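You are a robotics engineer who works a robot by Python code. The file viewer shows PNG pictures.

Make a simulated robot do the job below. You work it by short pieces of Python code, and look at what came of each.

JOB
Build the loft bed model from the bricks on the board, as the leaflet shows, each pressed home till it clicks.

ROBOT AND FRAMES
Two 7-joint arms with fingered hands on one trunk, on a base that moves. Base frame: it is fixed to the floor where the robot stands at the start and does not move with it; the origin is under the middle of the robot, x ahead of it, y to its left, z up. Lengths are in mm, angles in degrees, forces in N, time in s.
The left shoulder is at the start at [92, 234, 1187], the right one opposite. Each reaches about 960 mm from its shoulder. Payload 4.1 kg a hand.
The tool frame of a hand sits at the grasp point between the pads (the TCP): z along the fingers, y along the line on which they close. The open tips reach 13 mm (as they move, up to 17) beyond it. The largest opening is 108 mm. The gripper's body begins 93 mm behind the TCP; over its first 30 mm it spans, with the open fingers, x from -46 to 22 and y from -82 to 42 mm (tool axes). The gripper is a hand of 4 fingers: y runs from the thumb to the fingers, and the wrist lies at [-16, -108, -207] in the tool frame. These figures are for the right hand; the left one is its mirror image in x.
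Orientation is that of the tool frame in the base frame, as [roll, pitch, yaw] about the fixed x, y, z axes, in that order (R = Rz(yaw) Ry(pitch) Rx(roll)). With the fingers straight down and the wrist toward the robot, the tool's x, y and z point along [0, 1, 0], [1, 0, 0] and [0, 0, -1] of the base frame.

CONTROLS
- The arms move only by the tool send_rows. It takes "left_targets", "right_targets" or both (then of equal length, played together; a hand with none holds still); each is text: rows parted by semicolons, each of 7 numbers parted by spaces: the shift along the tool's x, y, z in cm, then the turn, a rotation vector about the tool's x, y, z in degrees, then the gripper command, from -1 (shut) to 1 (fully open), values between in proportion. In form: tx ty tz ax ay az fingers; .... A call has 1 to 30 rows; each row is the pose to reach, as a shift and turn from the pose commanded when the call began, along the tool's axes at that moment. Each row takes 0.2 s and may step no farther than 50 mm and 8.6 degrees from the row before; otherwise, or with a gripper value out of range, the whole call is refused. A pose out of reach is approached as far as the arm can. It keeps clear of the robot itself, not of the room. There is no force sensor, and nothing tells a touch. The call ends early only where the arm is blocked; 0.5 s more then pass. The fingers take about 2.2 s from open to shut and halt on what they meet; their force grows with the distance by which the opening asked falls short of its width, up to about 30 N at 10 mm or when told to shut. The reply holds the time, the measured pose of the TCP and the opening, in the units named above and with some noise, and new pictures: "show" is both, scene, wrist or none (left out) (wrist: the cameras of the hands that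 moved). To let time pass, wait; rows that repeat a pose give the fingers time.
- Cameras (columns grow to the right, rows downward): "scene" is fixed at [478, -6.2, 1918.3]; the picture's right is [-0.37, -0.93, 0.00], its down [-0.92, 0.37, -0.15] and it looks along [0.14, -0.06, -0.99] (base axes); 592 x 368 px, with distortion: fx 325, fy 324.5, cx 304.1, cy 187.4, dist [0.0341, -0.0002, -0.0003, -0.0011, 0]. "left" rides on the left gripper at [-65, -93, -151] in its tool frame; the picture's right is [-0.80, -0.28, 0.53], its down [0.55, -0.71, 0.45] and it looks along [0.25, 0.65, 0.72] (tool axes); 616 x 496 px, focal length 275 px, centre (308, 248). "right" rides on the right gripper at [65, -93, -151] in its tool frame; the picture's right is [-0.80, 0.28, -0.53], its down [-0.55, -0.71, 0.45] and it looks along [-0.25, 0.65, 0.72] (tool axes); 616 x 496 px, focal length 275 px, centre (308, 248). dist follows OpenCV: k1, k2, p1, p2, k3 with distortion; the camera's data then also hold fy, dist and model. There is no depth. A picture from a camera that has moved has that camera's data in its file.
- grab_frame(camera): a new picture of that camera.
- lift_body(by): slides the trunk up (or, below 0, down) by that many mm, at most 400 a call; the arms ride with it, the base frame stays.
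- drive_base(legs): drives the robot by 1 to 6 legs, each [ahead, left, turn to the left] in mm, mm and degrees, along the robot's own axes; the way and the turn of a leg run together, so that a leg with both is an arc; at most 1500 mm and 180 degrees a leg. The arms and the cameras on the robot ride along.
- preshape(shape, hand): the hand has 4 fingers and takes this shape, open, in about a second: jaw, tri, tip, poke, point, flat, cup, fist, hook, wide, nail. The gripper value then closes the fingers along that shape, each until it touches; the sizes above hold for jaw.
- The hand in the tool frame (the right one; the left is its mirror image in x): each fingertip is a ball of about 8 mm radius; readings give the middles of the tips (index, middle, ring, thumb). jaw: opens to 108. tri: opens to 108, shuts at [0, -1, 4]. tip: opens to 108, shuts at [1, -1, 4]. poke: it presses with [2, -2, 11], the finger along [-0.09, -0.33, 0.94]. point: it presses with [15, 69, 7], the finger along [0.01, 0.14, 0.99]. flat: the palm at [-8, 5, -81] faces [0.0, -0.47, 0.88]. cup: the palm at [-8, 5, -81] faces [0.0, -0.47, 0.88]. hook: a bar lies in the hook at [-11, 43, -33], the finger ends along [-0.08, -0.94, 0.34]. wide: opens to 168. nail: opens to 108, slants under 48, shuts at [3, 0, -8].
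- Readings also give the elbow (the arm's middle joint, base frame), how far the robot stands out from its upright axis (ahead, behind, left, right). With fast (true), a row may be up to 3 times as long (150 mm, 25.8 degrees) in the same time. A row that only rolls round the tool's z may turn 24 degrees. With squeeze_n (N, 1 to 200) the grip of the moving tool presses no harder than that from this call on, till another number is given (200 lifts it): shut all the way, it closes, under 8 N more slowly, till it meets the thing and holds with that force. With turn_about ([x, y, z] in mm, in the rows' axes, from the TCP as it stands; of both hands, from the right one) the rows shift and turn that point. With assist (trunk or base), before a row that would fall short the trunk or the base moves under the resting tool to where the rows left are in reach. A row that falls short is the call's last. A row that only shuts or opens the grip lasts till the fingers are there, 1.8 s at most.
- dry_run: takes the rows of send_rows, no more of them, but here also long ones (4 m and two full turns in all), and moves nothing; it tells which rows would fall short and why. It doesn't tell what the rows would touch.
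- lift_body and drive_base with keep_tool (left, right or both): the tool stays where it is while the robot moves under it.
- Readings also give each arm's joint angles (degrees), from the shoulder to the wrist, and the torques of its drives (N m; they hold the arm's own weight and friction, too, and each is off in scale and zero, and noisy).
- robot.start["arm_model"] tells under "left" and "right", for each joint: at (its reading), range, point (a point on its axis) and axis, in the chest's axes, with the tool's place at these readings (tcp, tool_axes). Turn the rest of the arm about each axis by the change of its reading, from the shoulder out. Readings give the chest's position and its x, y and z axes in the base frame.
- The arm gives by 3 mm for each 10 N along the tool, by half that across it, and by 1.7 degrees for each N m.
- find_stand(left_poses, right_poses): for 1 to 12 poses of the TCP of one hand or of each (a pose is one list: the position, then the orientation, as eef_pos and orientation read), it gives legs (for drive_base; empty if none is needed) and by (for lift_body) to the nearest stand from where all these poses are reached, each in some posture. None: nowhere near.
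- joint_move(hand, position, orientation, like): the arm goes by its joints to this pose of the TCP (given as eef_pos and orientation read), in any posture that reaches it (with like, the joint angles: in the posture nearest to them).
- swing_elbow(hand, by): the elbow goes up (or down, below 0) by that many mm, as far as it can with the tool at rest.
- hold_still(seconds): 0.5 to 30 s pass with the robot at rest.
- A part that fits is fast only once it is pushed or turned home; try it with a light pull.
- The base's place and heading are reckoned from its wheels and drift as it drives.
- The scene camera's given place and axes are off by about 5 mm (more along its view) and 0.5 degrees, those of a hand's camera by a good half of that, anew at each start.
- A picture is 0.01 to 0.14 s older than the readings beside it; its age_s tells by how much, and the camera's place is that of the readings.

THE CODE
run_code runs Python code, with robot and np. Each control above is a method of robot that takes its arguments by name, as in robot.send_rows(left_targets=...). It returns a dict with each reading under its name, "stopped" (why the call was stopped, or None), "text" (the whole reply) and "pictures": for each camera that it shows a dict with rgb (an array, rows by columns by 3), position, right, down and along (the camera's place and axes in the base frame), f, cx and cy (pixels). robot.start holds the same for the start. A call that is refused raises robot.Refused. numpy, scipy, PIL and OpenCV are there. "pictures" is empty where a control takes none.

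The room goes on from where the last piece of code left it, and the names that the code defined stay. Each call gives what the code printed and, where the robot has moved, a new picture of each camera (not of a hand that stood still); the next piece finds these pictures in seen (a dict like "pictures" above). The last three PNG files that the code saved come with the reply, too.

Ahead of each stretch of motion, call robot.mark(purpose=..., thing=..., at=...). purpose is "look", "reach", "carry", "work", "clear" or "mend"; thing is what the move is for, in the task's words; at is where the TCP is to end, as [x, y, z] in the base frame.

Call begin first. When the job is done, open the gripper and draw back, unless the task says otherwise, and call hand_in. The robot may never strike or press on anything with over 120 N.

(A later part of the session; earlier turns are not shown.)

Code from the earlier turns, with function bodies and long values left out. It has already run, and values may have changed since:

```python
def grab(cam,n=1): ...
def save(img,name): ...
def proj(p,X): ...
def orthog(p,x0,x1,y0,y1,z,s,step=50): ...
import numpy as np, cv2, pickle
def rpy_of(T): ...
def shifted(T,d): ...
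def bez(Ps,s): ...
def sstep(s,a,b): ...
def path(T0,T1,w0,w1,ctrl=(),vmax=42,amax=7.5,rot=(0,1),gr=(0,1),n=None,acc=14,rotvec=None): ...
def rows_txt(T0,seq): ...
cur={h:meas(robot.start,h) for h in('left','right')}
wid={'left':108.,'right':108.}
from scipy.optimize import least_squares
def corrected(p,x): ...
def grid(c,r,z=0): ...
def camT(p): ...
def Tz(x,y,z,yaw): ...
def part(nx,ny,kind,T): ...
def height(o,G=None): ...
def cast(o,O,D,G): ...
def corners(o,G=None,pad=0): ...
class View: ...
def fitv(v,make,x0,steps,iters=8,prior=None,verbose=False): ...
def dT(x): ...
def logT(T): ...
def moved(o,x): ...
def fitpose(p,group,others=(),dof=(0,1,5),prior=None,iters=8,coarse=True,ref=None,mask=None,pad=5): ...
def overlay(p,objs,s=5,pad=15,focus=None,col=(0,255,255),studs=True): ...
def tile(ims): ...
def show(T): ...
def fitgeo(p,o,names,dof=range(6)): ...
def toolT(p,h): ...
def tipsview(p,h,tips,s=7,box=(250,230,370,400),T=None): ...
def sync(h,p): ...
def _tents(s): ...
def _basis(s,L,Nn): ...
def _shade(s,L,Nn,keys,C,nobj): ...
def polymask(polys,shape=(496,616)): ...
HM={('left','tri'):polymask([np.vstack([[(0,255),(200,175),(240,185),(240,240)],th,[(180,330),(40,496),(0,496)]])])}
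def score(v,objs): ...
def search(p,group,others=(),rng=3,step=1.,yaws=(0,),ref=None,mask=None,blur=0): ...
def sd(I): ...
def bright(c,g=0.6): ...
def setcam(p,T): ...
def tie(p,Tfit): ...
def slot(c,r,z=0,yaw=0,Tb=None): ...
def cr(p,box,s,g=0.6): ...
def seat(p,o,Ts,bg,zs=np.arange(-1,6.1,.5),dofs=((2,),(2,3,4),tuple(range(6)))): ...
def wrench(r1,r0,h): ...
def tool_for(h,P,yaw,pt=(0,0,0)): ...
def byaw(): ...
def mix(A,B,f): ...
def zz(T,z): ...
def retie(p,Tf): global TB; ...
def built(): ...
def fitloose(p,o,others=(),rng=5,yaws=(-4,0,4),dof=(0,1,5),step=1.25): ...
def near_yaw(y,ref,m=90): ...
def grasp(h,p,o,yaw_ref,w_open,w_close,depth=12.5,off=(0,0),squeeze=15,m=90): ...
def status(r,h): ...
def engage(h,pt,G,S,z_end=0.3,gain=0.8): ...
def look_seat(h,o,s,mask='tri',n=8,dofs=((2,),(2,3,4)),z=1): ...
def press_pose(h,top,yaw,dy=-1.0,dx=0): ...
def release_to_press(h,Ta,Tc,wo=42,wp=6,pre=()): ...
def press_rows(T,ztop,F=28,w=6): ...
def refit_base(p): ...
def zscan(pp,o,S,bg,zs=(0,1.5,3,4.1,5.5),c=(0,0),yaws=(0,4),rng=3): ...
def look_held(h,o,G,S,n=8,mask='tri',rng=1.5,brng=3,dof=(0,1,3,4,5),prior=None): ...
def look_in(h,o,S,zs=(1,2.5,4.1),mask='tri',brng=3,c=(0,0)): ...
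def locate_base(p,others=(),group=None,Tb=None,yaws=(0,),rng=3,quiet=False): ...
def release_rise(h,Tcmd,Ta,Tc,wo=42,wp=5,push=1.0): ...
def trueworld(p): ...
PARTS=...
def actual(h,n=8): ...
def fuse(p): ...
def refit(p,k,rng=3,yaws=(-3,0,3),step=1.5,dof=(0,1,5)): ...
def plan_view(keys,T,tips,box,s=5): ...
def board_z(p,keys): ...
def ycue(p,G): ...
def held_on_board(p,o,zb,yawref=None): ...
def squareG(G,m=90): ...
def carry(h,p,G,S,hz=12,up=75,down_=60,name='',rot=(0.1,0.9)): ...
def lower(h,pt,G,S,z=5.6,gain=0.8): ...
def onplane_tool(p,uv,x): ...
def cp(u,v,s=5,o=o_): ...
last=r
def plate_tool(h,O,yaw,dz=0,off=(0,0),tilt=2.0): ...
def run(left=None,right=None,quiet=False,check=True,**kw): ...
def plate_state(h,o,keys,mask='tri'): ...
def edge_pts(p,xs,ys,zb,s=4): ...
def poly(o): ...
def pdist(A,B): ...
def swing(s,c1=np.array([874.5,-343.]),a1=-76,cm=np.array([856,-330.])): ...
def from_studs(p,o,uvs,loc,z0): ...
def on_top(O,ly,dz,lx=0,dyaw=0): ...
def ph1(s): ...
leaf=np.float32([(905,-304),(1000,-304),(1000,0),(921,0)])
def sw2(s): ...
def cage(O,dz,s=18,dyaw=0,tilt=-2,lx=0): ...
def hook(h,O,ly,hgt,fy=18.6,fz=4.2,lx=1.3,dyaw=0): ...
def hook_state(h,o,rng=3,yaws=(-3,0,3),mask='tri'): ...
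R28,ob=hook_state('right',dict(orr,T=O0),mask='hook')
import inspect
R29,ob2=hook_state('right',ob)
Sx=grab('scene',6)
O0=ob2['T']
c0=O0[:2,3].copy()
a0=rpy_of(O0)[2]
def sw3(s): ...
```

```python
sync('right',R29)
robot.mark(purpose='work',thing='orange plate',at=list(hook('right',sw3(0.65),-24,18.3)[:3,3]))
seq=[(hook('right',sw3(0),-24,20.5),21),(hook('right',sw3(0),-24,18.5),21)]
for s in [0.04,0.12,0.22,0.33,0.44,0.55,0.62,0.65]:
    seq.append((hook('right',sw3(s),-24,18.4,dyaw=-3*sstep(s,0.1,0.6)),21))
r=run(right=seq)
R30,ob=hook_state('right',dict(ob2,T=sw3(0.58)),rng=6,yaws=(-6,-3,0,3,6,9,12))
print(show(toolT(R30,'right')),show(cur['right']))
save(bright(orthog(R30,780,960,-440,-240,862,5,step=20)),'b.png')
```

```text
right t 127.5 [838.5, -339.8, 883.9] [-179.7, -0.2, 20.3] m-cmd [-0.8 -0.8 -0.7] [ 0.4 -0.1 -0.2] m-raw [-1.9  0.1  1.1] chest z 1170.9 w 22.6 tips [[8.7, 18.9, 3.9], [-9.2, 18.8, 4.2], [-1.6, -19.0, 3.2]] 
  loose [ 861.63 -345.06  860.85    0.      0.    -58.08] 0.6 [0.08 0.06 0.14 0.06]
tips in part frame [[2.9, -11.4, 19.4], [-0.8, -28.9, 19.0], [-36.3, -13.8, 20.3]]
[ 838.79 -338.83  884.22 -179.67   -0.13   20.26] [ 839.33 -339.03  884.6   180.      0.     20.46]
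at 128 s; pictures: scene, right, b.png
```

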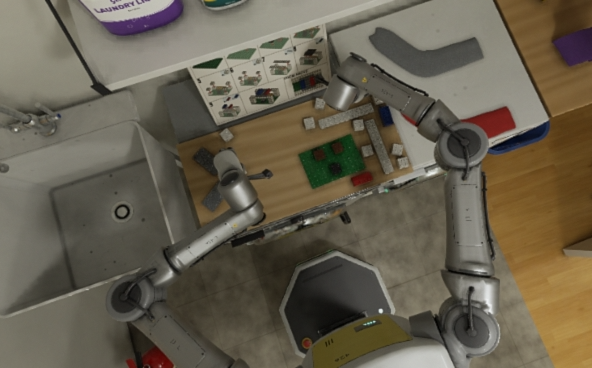

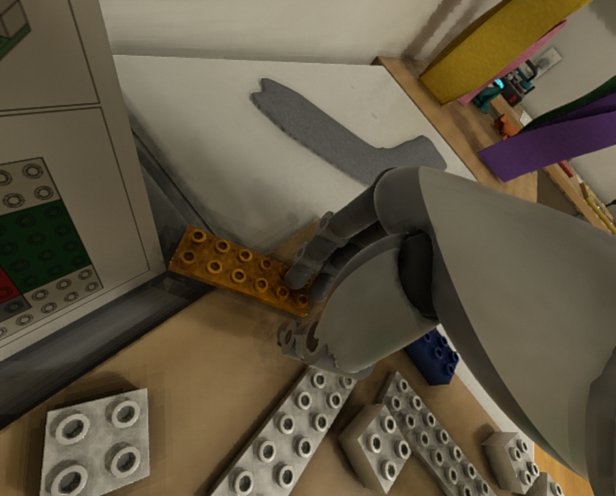

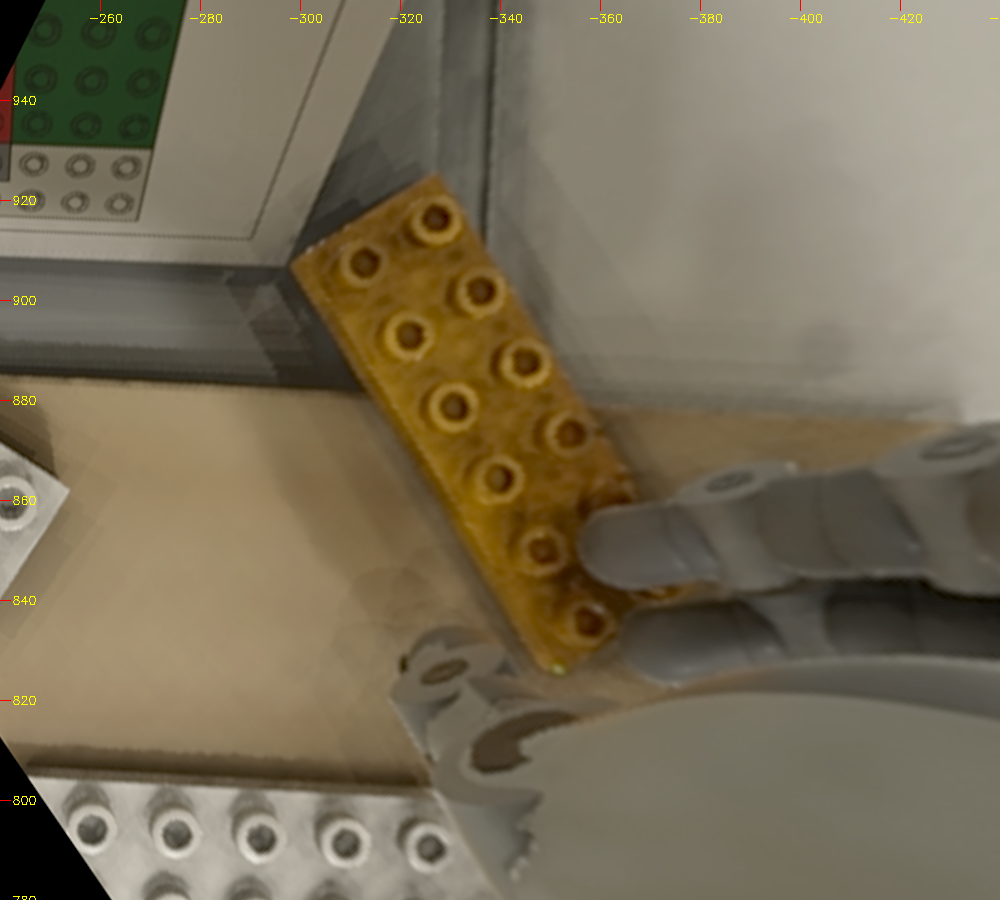

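```python
ob=fitloose(R30,dict(ob,T=Tz(873,-336.5,862,-58)),rng=4,step=1,yaws=(-2,0,2),dof=(0,1,2,5))
ob6=fitloose(R30,ob,rng=0,yaws=(0,),dof=range(6))
Tt=toolT(R30,'right'); print([(np.linalg.inv(ob['T'])@Tt@[*t,1])[:3].round(1).tolist() for t in R30['tips'][[0,1,3]]])
zb=board_z(R30,['W6','RA'])
save(overlay(R30,[ob],s=7,pad=30),'a.png')
```

```text
loose [ 875.21 -336.42  861.11    0.      0.    -58.12] 0.66 [0.06 0.03 0.11 0.05]
  loose [ 875.34 -336.51  861.12    0.38   -0.76  -57.87] 0.66 [0.07 0.04 0.11 0.14 0.17 0.08]
[[3.1, -27.5, 19.1], [-0.6, -45.0, 18.8], [-36.1, -29.9, 20.0]]
board z 862.25 0.86
at 128 s; pictures: a.png
```

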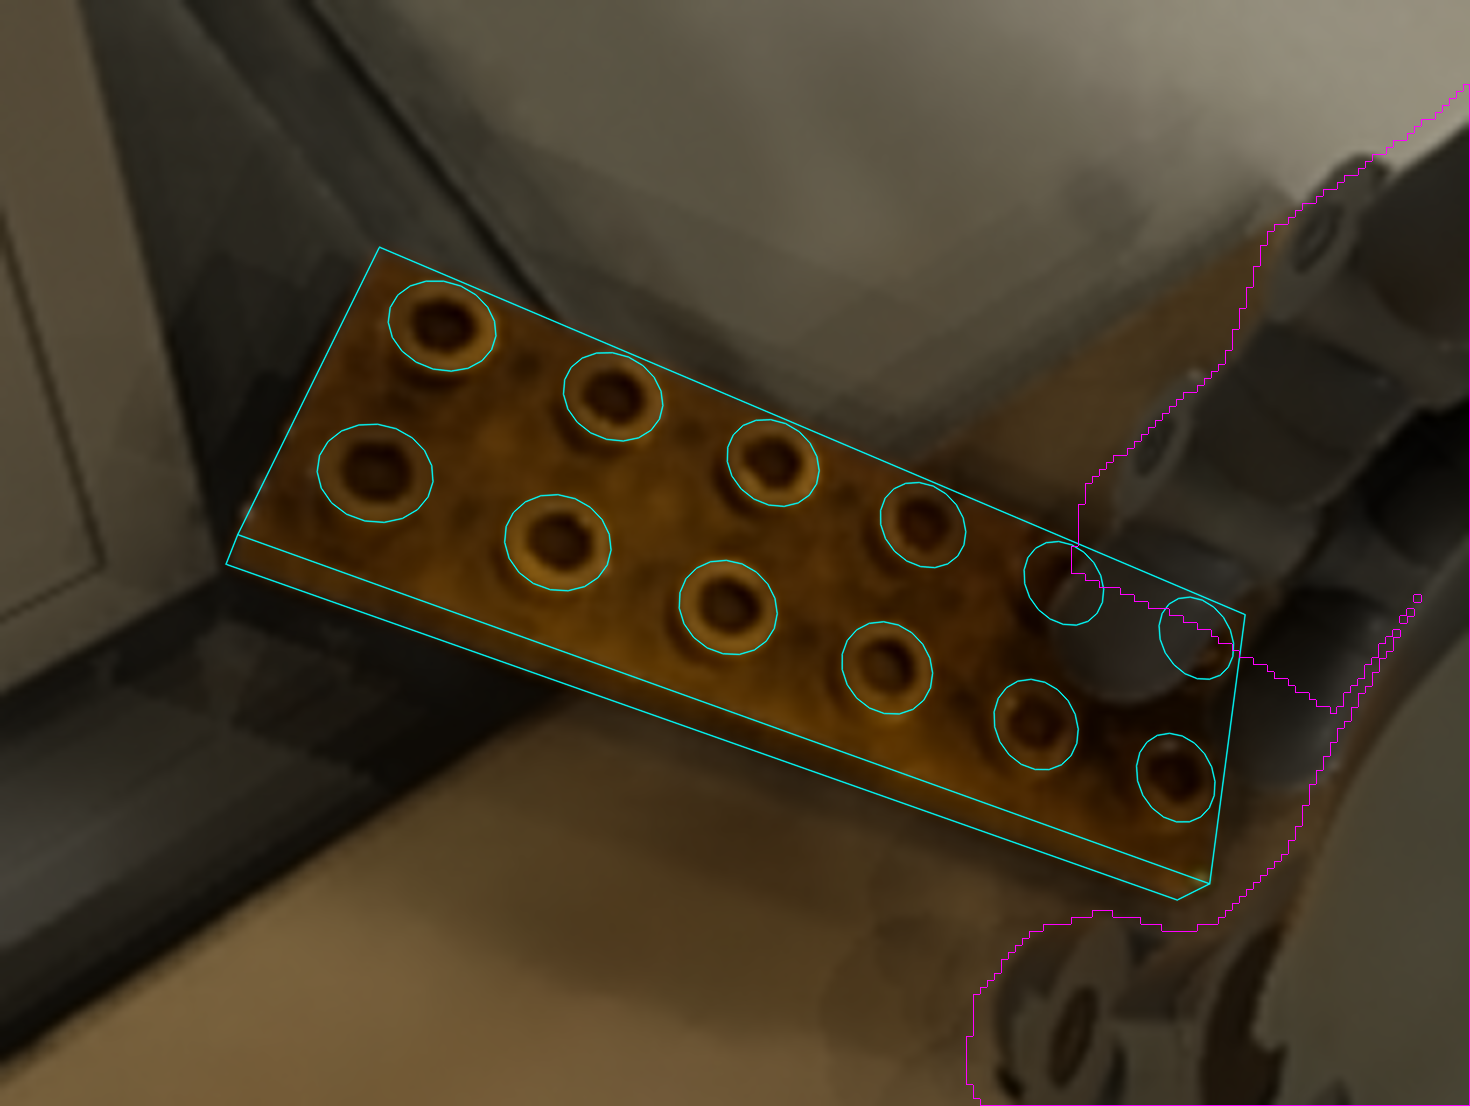

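```python
O0=zz(ob['T'],862); c0=O0[:2,3].copy(); a0=rpy_of(O0)[2]
def sw4(s): return Tz(*bez([c0,c0+[-1,-1],c0+[-1,-3],c0+[-0.5,-5]],s),862,a0+(-81-a0)*s)
sync('right',R30)
robot.mark(purpose='work',thing='orange plate',at=list(hook('right',sw4(1),-28,18.3)[:3,3]))
seq=[(hook('right',sw4(0),-35,20.3,dyaw=-7),21),(hook('right',sw4(0),-29,20.3,dyaw=-2),21),(hook('right',sw4(0.03),-27.5,18.3,dyaw=-2),21)]
for s in [0.12,0.3,0.5,0.7,0.88,1.0]:
    seq.append((hook('right',sw4(s),-28,18.0,dyaw=-4,lx=0.6),21))
r=run(right=seq)
R31,ob=hook_state('right',dict(ob,T=sw4(0.9)),rng=4.5,yaws=(-6,-3,0,3,6,9))
print(show(toolT(R31,'right')),show(cur['right']))
save(overlay(R31,[ob],s=6,pad=40),'a.png')
```

```text
right t 129.7 [844.4, -327.7, 884.8] [179.9, -0.2, 5.1] m-cmd [-1.1  0.2  0.6] [-0.1 -0.2  0.1] m-raw [-2.7  1.2  2. ] chest z 1170.9 w 22.3 tips [[8.7, 18.9, 3.9], [-9.2, 18.8, 4.2], [-1.6, -19.0, 3.2]] 
  loose [ 875.05 -335.61  860.94    0.      0.    -72.57] 0.67 [0.06 0.04 0.11 0.05]
tips in part frame [[3.7, -21.3, 19.5], [-0.3, -38.7, 19.1], [-35.6, -23.2, 20.2]]
[ 845.51 -327.41  884.3   179.98   -0.18    5.07] [ 845.53 -327.86  884.2   180.      0.      5.  ]
at 130 s; pictures: scene, right, a.png
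```

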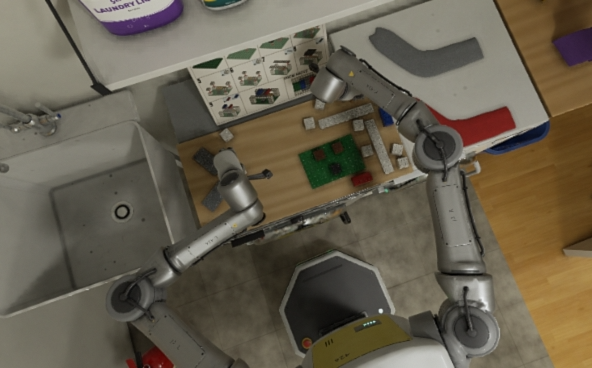

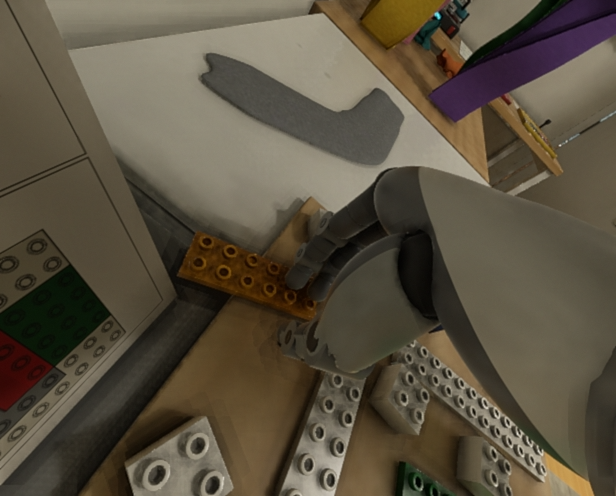

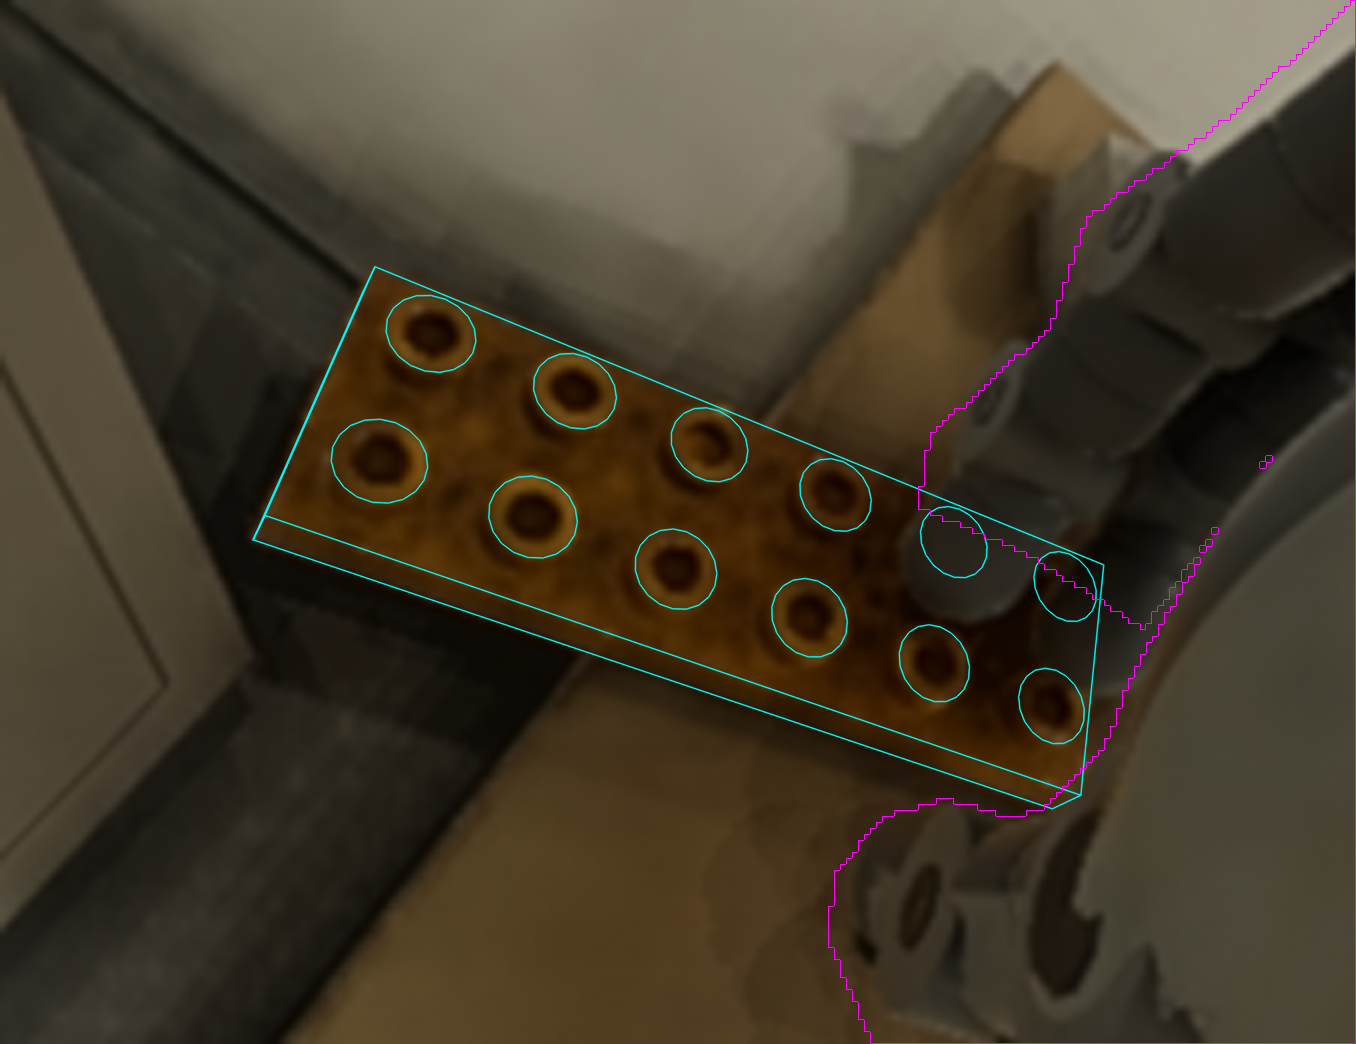

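```python
zb=board_z(R31,['W6','RA'])
img=bright(orthog(R31,820,950,-400,-260,861.5,7,step=10))
save(img,'b.png')
print(last['right_joints'] if 'right_joints' in last else [k for k in last.keys()])
for yw in (-73,-81):
    O=Tz(875,-335.6,862,yw); Tg=tool_for('right',(O@[0,21,0,1])[:3]+[0,0,11],yw,(0,0,0))
    print(show(Tg)); print(robot.dry_run(right_targets=rows_txt(cur['right'],[(shifted(Tg,[0,0,25]),40),(Tg,40)]))['text'][:300])
```

```text
board z 862.35 0.83
['stopped', 'text', 'clock', 'left_eef_pos', 'left_orientation', 'left_grip_width', 'left_shape', 'left_fingertips', 'left_joint angles', 'left_joint torques', 'left_elbow', 'right_eef_pos', 'right_orientation', 'right_grip_width', 'right_shape', 'right_fingertips', 'right_joint angles', 'right_joint torques', 'right_elbow', "right joints allow a turn about the tool's z of", 'trunk travel left (down, up)', 'robot x, y, heading', 'stands out', 'chest position', 'chest axes', 'pictures']
[ 895.08 -329.46  873.    180.      0.     17.  ]
every row is in reach
right fingertips at the last pose, as now bent (base frame): [[908.0, -344.0, 869.0], [891.0, -351.0, 869.0], [866.0, -330.0, 933.0], [888.0, -312.0, 870.0]]
[ 895.74 -332.31  873.    180.      0.      9.  ]
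every row is in reach
right fingertips at the last pose, as now bent (base frame): [[907.0, -349.0, 869.0], [889.0, -353.0, 869.0], [867.0, -329.0, 933.0], [891.0, -314.0, 870.0]]
at 130 s; pictures: scene, b.png
```

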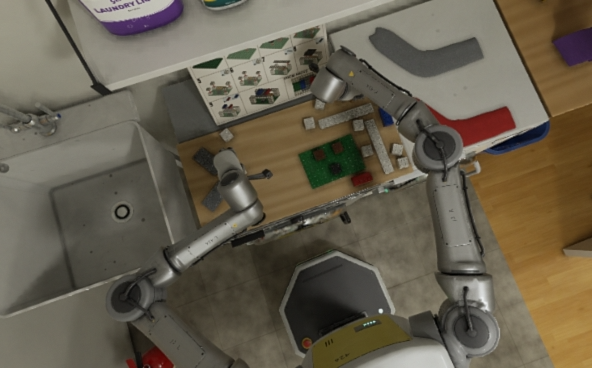

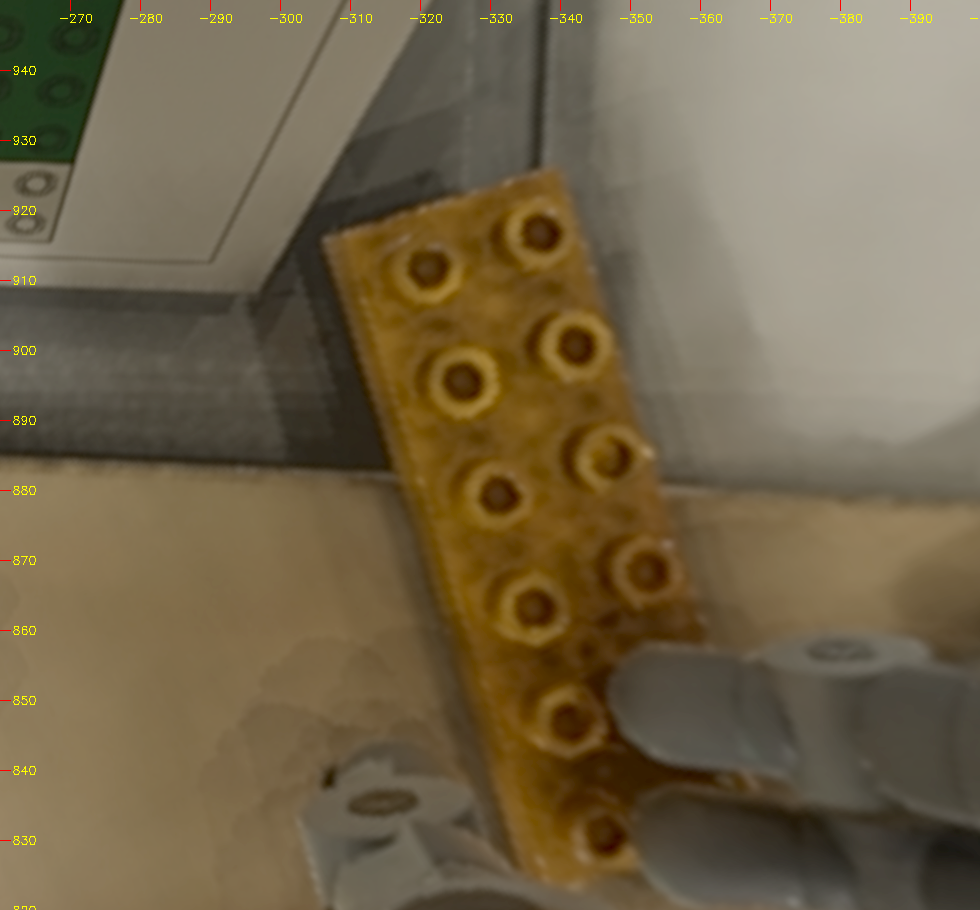

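```python
O0=zz(ob['T'],862); c0=O0[:2,3].copy(); a0=rpy_of(O0)[2]
sync('right',R31); H0=cur['right'].copy()
def about(T,c,a,dz=0): return Tz(c[0],c[1],dz,a)@Tz(-c[0],-c[1],0,0)@T
robot.mark(purpose='work',thing='orange plate',at=list(about(H0,c0,-9)[:3,3]))
seq=[(about(H0,c0,a,-0.2),21) for a in (-2.5,-6,-9)]+[(about(H0,c0,-9,1.5),21)]
r=run(right=seq)
O1=Tz(c0[0],c0[1],862,a0-8.5)
Tg=tool_for('right',(O1@[0,22,0,1])[:3]+[0,0,31],a0-8.5,(0,0,0))
robot.mark(purpose='reach',thing='orange plate',at=list(Tg[:3,3]-[0,0,22.5]))
T=cur['right']
r=run(right=path(T,Tg,21,41,ctrl=[T[:3,3]+[0,0,14],Tg[:3,3]+[-8,0,6]],vmax=20,acc=8,rot=(0.25,1),gr=(0.25,0.9)))
R32=actual('right',10); R32['hand']=HM['right','open']
ob=fitloose(R32,dict(ob,T=O1),rng=4,step=1,yaws=(-4,-2,0,2,4),dof=(0,1,2,5))
zb=board_z(R32,['W6','RA']); Tt=toolT(R32,'right')
print(show(Tt),[(np.linalg.inv(ob['T'])@Tt@[*t,1])[:3].round(1).tolist() for t in R32['tips'][[0,1,3]]])
save(overlay(R32,[ob],s=6,pad=40),'a.png')
save(bright(orthog(R32,820,950,-400,-260,861.5,7,step=10)),'b.png')
```

```text
right t 131.4 [846.9, -323.0, 885.5] [180.0, 0.0, -4.0] m-cmd [-0.3 -0.1 -0.3] [ 0.   0.2 -0.1] m-raw [-1.9  1.4  1.3] chest z 1170.7 w 22.5 tips [[8.7, 18.9, 3.9], [-9.2, 18.8, 4.2], [-1.6, -19.0, 3.2]] 
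right t 133.7 [897.0, -332.6, 893.0] [179.8, 0.2, 8.6] m-cmd [ 0.2 -0.4  0. ] [-0.2  0.2 -0.3] m-raw [-1.5  1.   1.9] chest z 1170.7 w 39.6 tips [[9.1, 27.5, 3.5], [-9.2, 28.1, 3.8], [-1.8, -29.1, 3.5]] 
  loose [ 875.96 -335.34  861.93    0.      0.    -80.48] 0.75 [0.11 0.06 0.18 0.11]
board z 861.69 0.82
[ 896.62 -332.19  892.89  179.76    0.21    8.58] [[28.0, 29.5, 27.5], [28.3, 11.2, 27.3], [-28.8, 19.6, 27.4]]
at 134 s; pictures: scene, right, a.png, b.png
```

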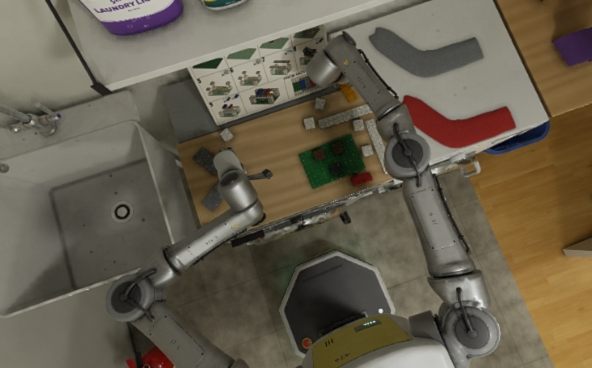

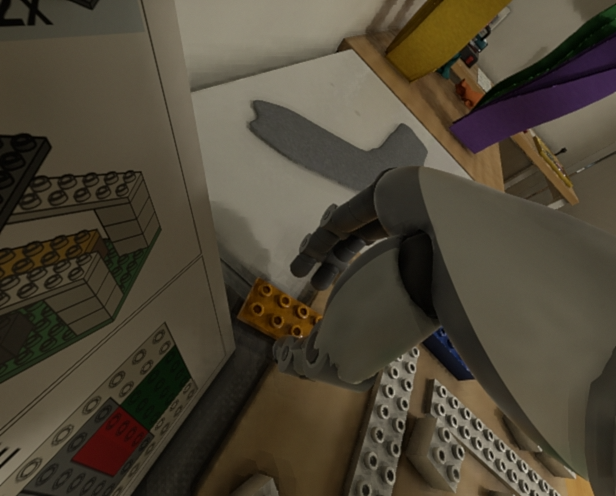

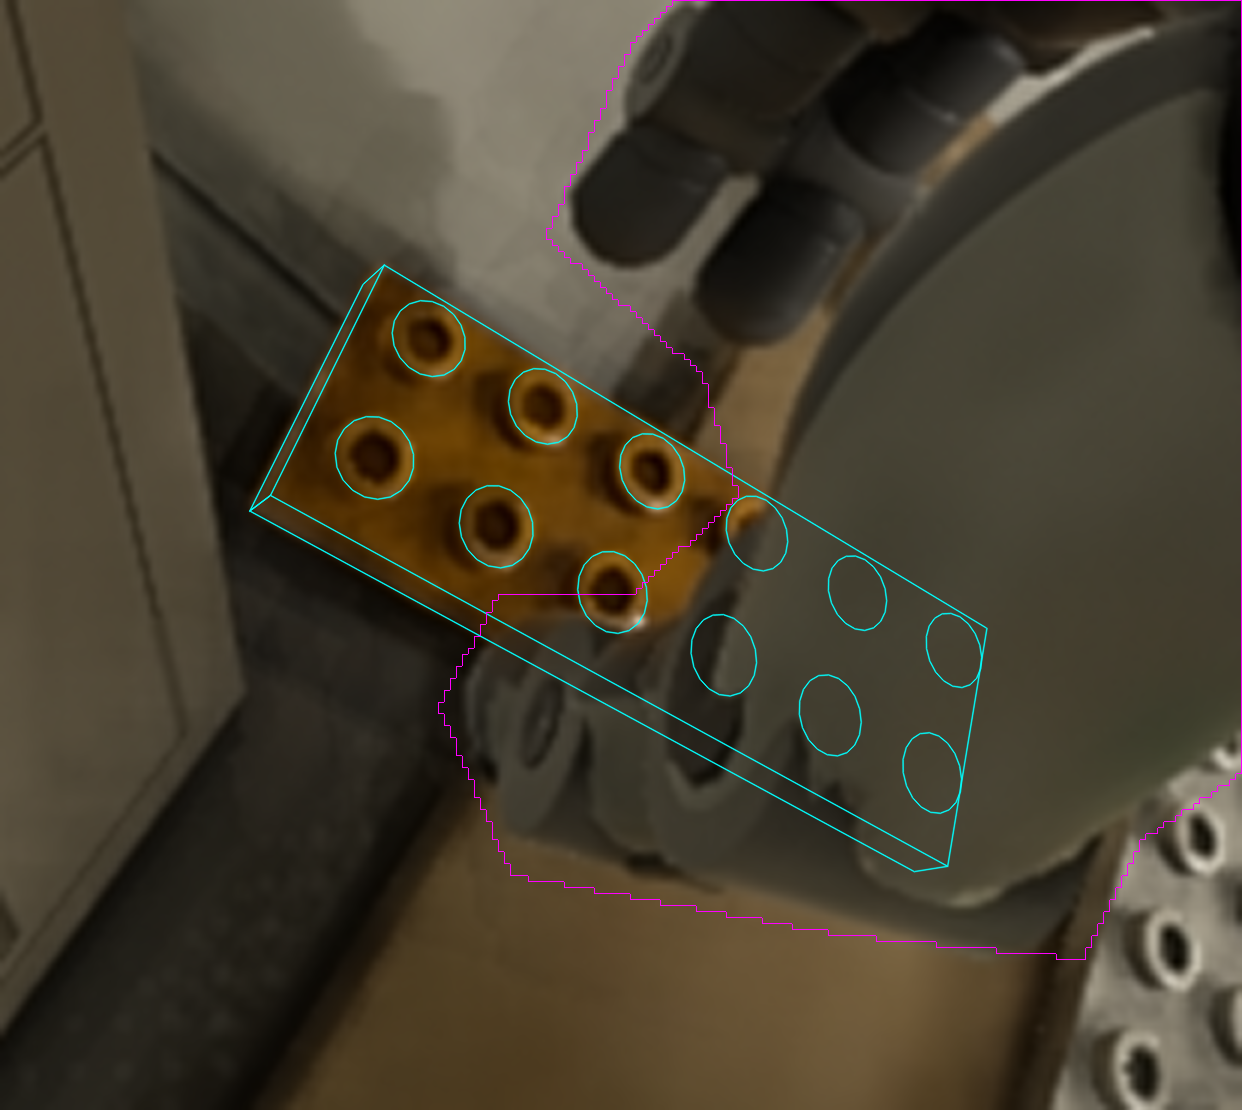

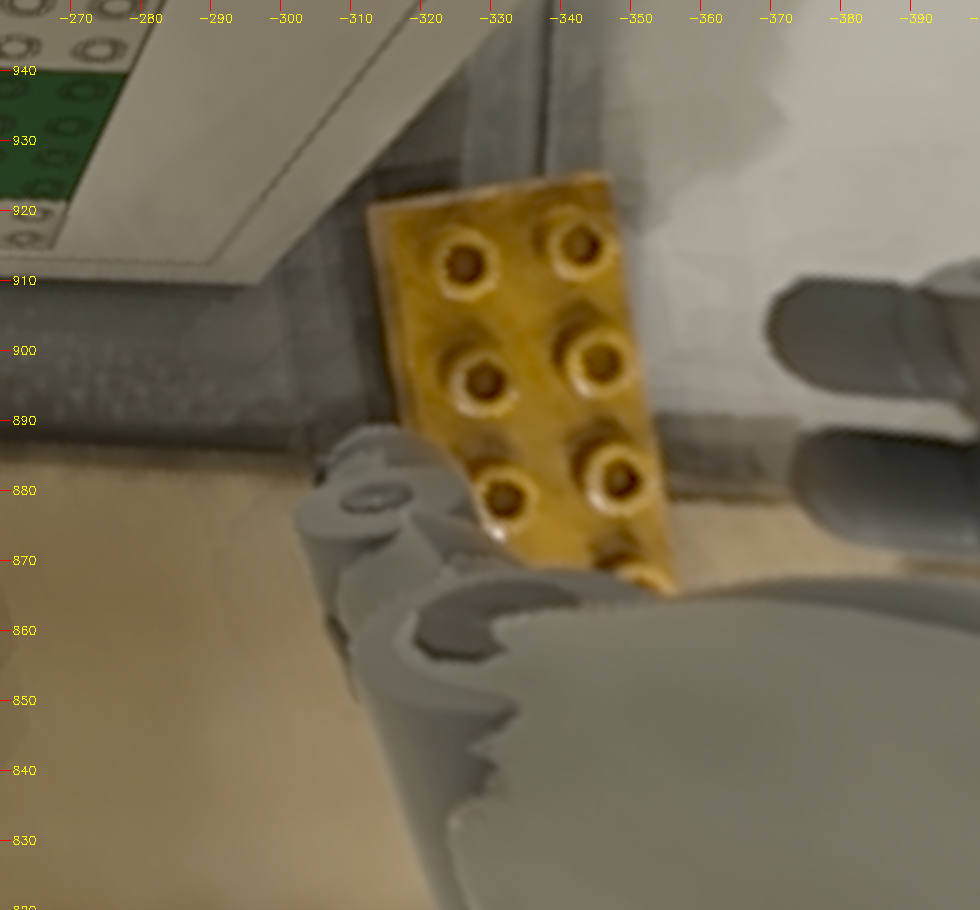

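```python
sync('right',R32); O=zz(ob['T'],861.8); yaw=rpy_of(O)[2]
Tg=tool_for('right',(O@[0,23.5,0,1])[:3]+[0,0,9.5],yaw,(0,0,0))
robot.mark(purpose='reach',thing='orange plate',at=list(Tg[:3,3]))
T=cur['right']
seq=path(T,Tg,41,40,ctrl=[zz(Tg,(T[2,3]*2+Tg[2,3])/3)[:3,3]],vmax=9,acc=6,rot=(0,.6),gr=(0,.4))
r=run(right=seq+[(Tg,16)],squeeze_n=12)
R33,b,zb=plate_state('right',ob,['W6','RA'])
save(overlay(R33,[b],s=6,pad=40),'a.png')
```

```text
right t 136.0 [899.8, -331.6, 874.3] [-179.9, 0.2, 9.6] m-cmd [ 0.7 -0.1  3. ] [0.1 0.2 0.1] m-raw [-1.1  1.2  4.8] chest z 1170.4 w 17.7 tips [[9.1, 15.1, 4.4], [-8.8, 16.3, 4.1], [0.3, -15.9, 3.5]] 
board z 861.57 0.84
TCP above board 12.84 tips above board [np.float64(8.4), np.float64(8.7), np.float64(9.4)]
  loose [ 876.39 -333.1   860.76   -2.01   -1.64  -79.01] 0.16 [0.36 0.22 0.74 0.85 0.82 0.47]
part z above board -0.81 in tool [-23.63  -1.88  13.72 178.15   1.8   88.62]
at 136 s; pictures: scene, right, a.png
```

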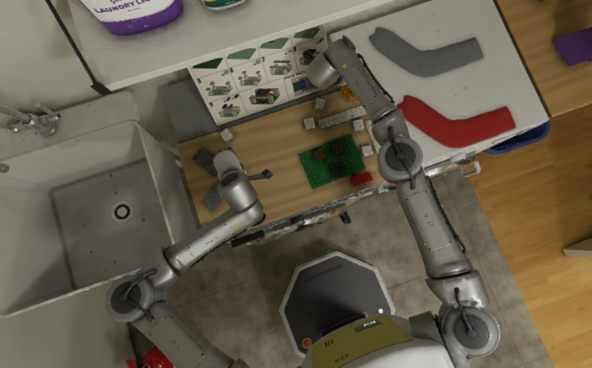

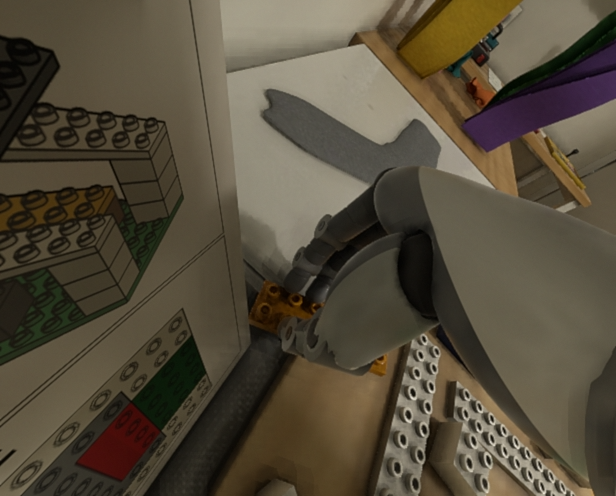

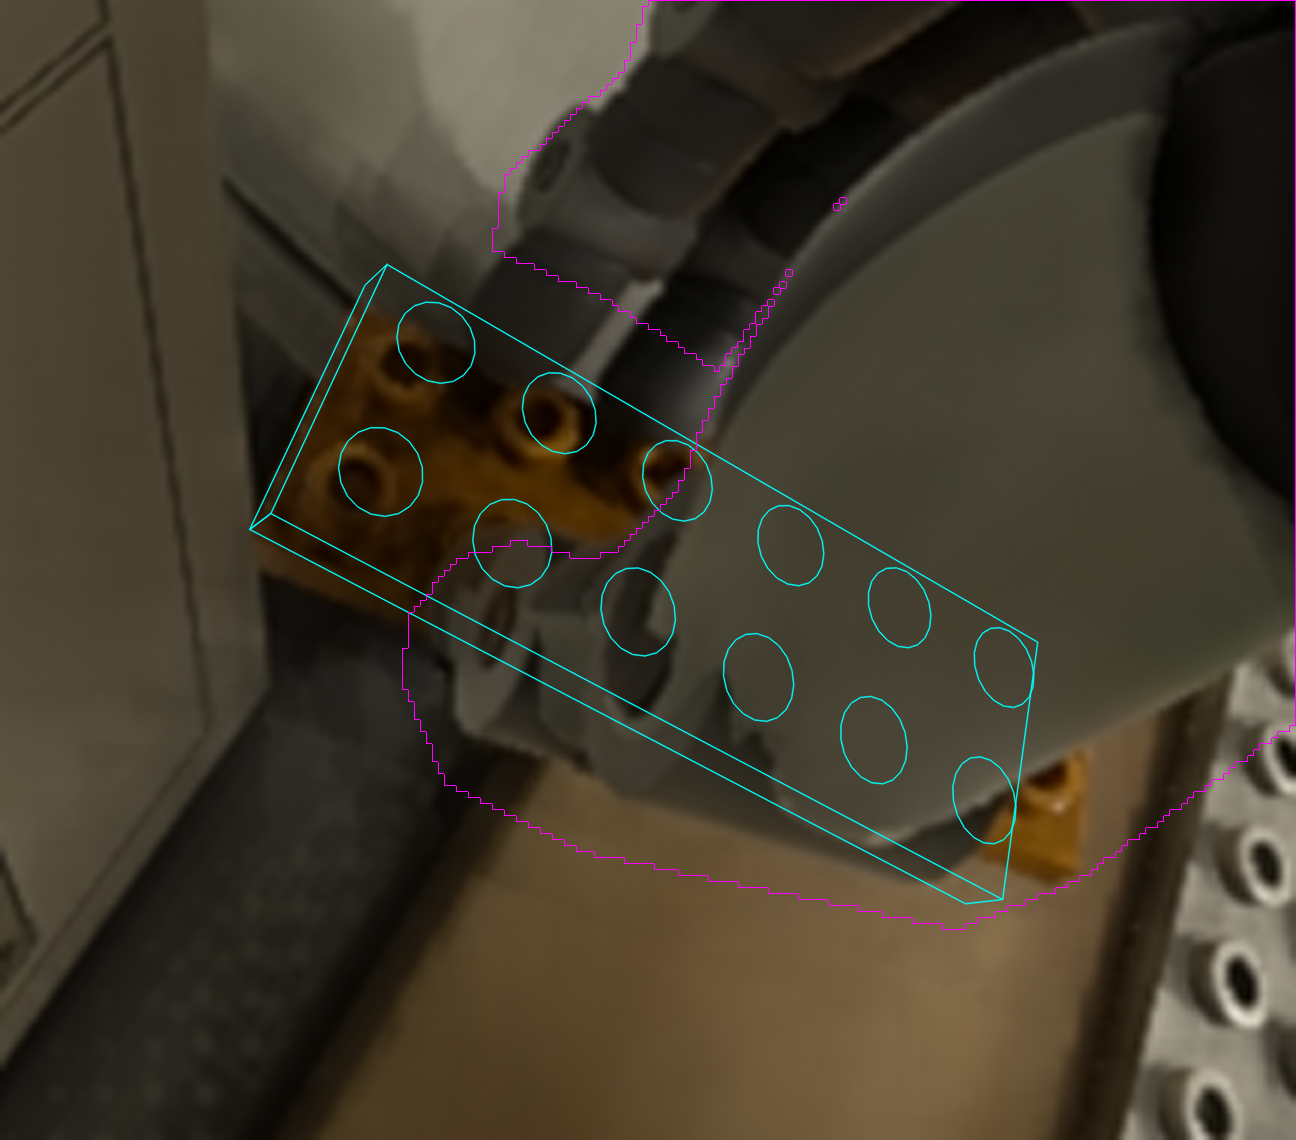

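```python
print(last['right_fingertips'], last['right_joint torques'])
save(cr(R33,(230,250,410,400),7,0.5),'a.png')
Sx=grab('scene',10)
uv=proj(Sx,np.array([[876,-335,862.]]))[0]; print(uv)
x0,y0=int(uv[0])-30,int(uv[1])-30
save(cr(Sx,(x0,y0,x0+60,y0+60),14,0.8),'c.png')
```

```text
[[9.1, 15.1, 4.4], [-8.8, 16.3, 4.1], [-26.9, -7.7, -60.8], [0.3, -15.9, 3.5]] [23.29, 7.29, 4.73, 0.1, 0.56, 0.06, 0.06]
[349.74  93.5 ]
at 136 s; pictures: a.png, c.png
```

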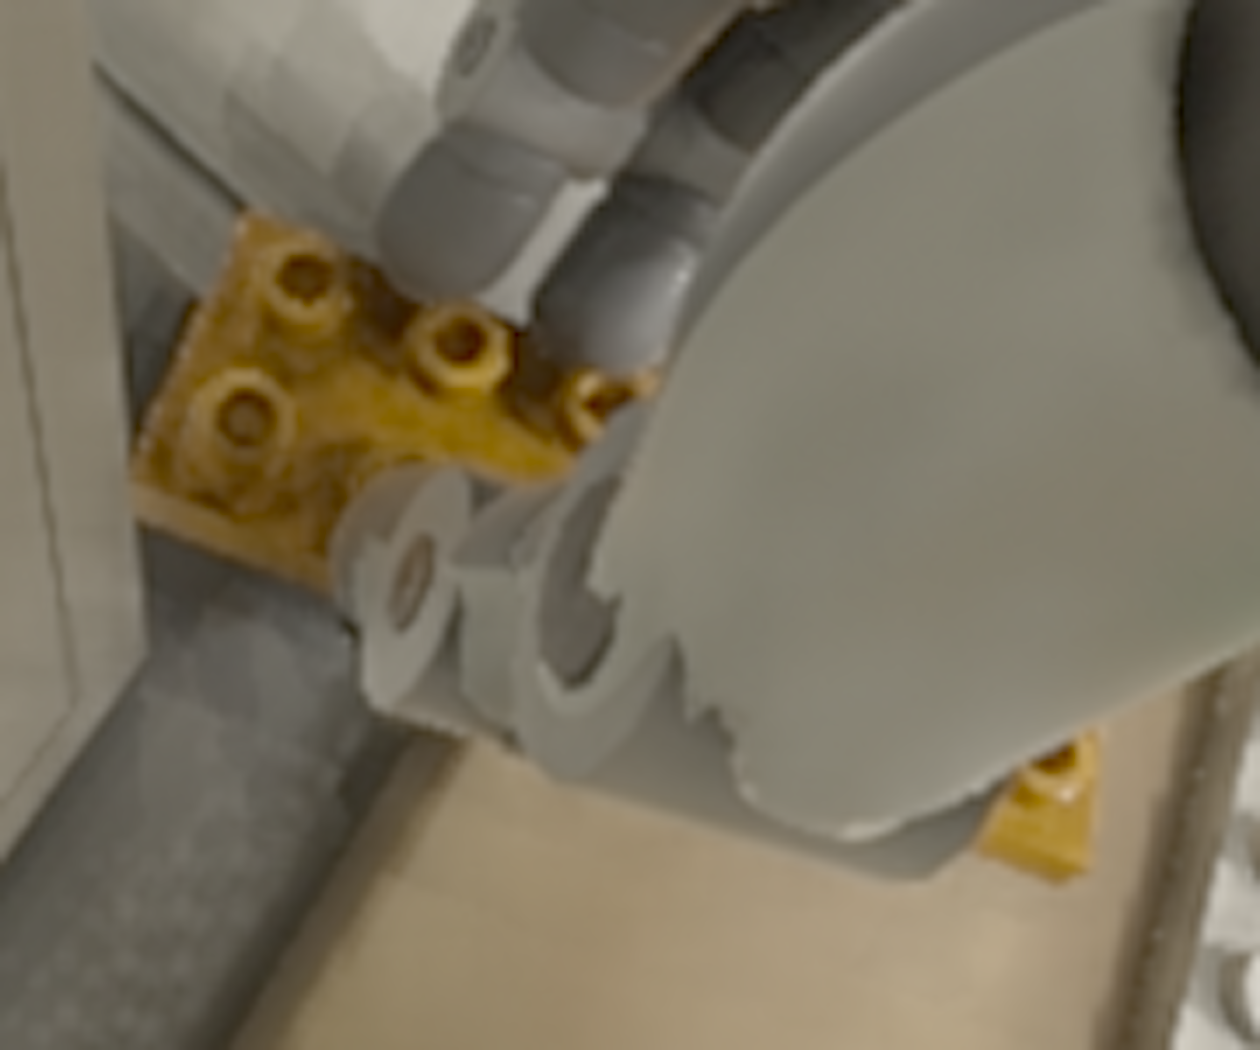

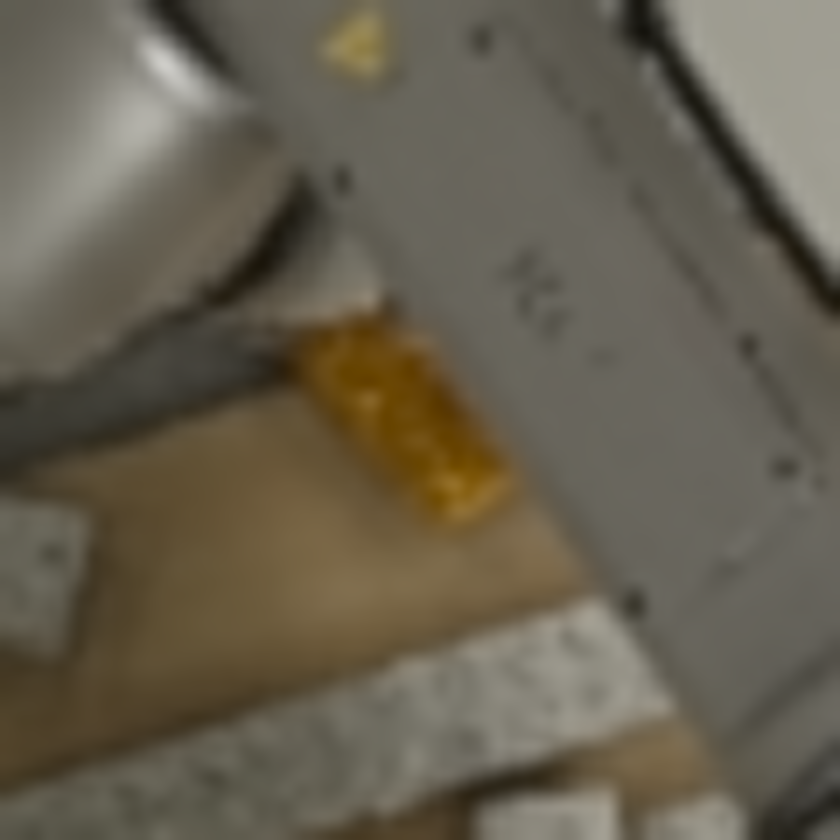

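```python
def pnp(p,uv,loc,T0):
    uv=np.array(uv,float); loc=np.array(loc,float)
    def f(x): T=T0@dT(x); return (proj(p,loc@T[:3,:3].T+T[:3,3])-uv).ravel()
    s=least_squares(f,np.zeros(6)); print('res',s.fun.round(1)); return T0@dT(s.x)
px=np.array([(305,280),(243,418),(460,345),(605,405),(1052,760),(245,215),(135,485),(1085,872)])
uv=(px+.5)/7-.5+[230,250]
loc=[(8,40,10.5),(-8,40,10.5),(8,24,10.5),(8,8,10.5),(-8,-40,10.5),(15.7,47.7,6.4),(-15.7,47.7,6.4),(-15.7,-47.7,6.4)]
T=pnp(R33,uv,loc,ob['T']); print(show(T))
HM['right','tight']=HM['right','tri']
R33['hand']=polymask([(0,0)]) if False else HM['right','tri']
b=fitloose(R33,dict(ob,T=T),rng=0,yaws=(0,),dof=range(6))
Tt=toolT(R33,'right')
for TT in (T,b['T']):
    print([(np.linalg.inv(TT)@Tt@[*t,1])[:3].round(1).tolist() for t in R33['tips'][[0,1,3]]])
    print(corners(dict(ob,T=TT))[:,:3].round(1))
print([(Tt@[*t,1])[:3].round(1).tolist() for t in R33['tips'][[0,1,3]]])
save(overlay(R33,[dict(ob,T=T)],s=6,pad=40),'a.png')
```

```text
res [ 0.   0.2  0.7  0.4 -0.1  0.2  0.8  0.8 -1.2 -1.3  0.4 -0.5 -1.3 -0.4  0.8  0.6]
[ 875.17 -332.28  862.78  -14.07    5.45  -79.78]
  loose [ 875.58 -331.56  864.95  -16.11    5.53  -80.76] 0.4 [0.36 0.11 0.51 0.5  0.47 0.31]
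[[17.6, 30.5, 16.8], [18.6, 13.0, 12.9], [-13.4, 22.7, 12.8]]
[[ 826.7 -326.   875.9]
 [ 829.4 -326.5  886.1]
 [ 918.  -307.3  852.7]
 [ 920.6 -307.8  862.8]
 [ 832.4 -357.3  872.9]
 [ 835.1 -357.8  883. ]
 [ 923.6 -338.6  849.6]
 [ 926.3 -339.1  859.8]]
[[17.9, 30.2, 15.7], [19.2, 12.9, 11.2], [-13.0, 22.1, 11.3]]
[[ 827.7 -324.5  879.8]
 [ 830.7 -325.   889.8]
 [ 918.3 -307.2  853.2]
 [ 921.4 -307.7  863.3]
 [ 832.8 -355.9  876.7]
 [ 835.9 -356.4  886.7]
 [ 923.5 -338.6  850.2]
 [ 926.5 -339.1  860.2]]
[[911.5, -344.4, 869.9], [894.1, -348.6, 870.3], [897.7, -315.3, 870.9]]
at 136 s; pictures: a.png
```

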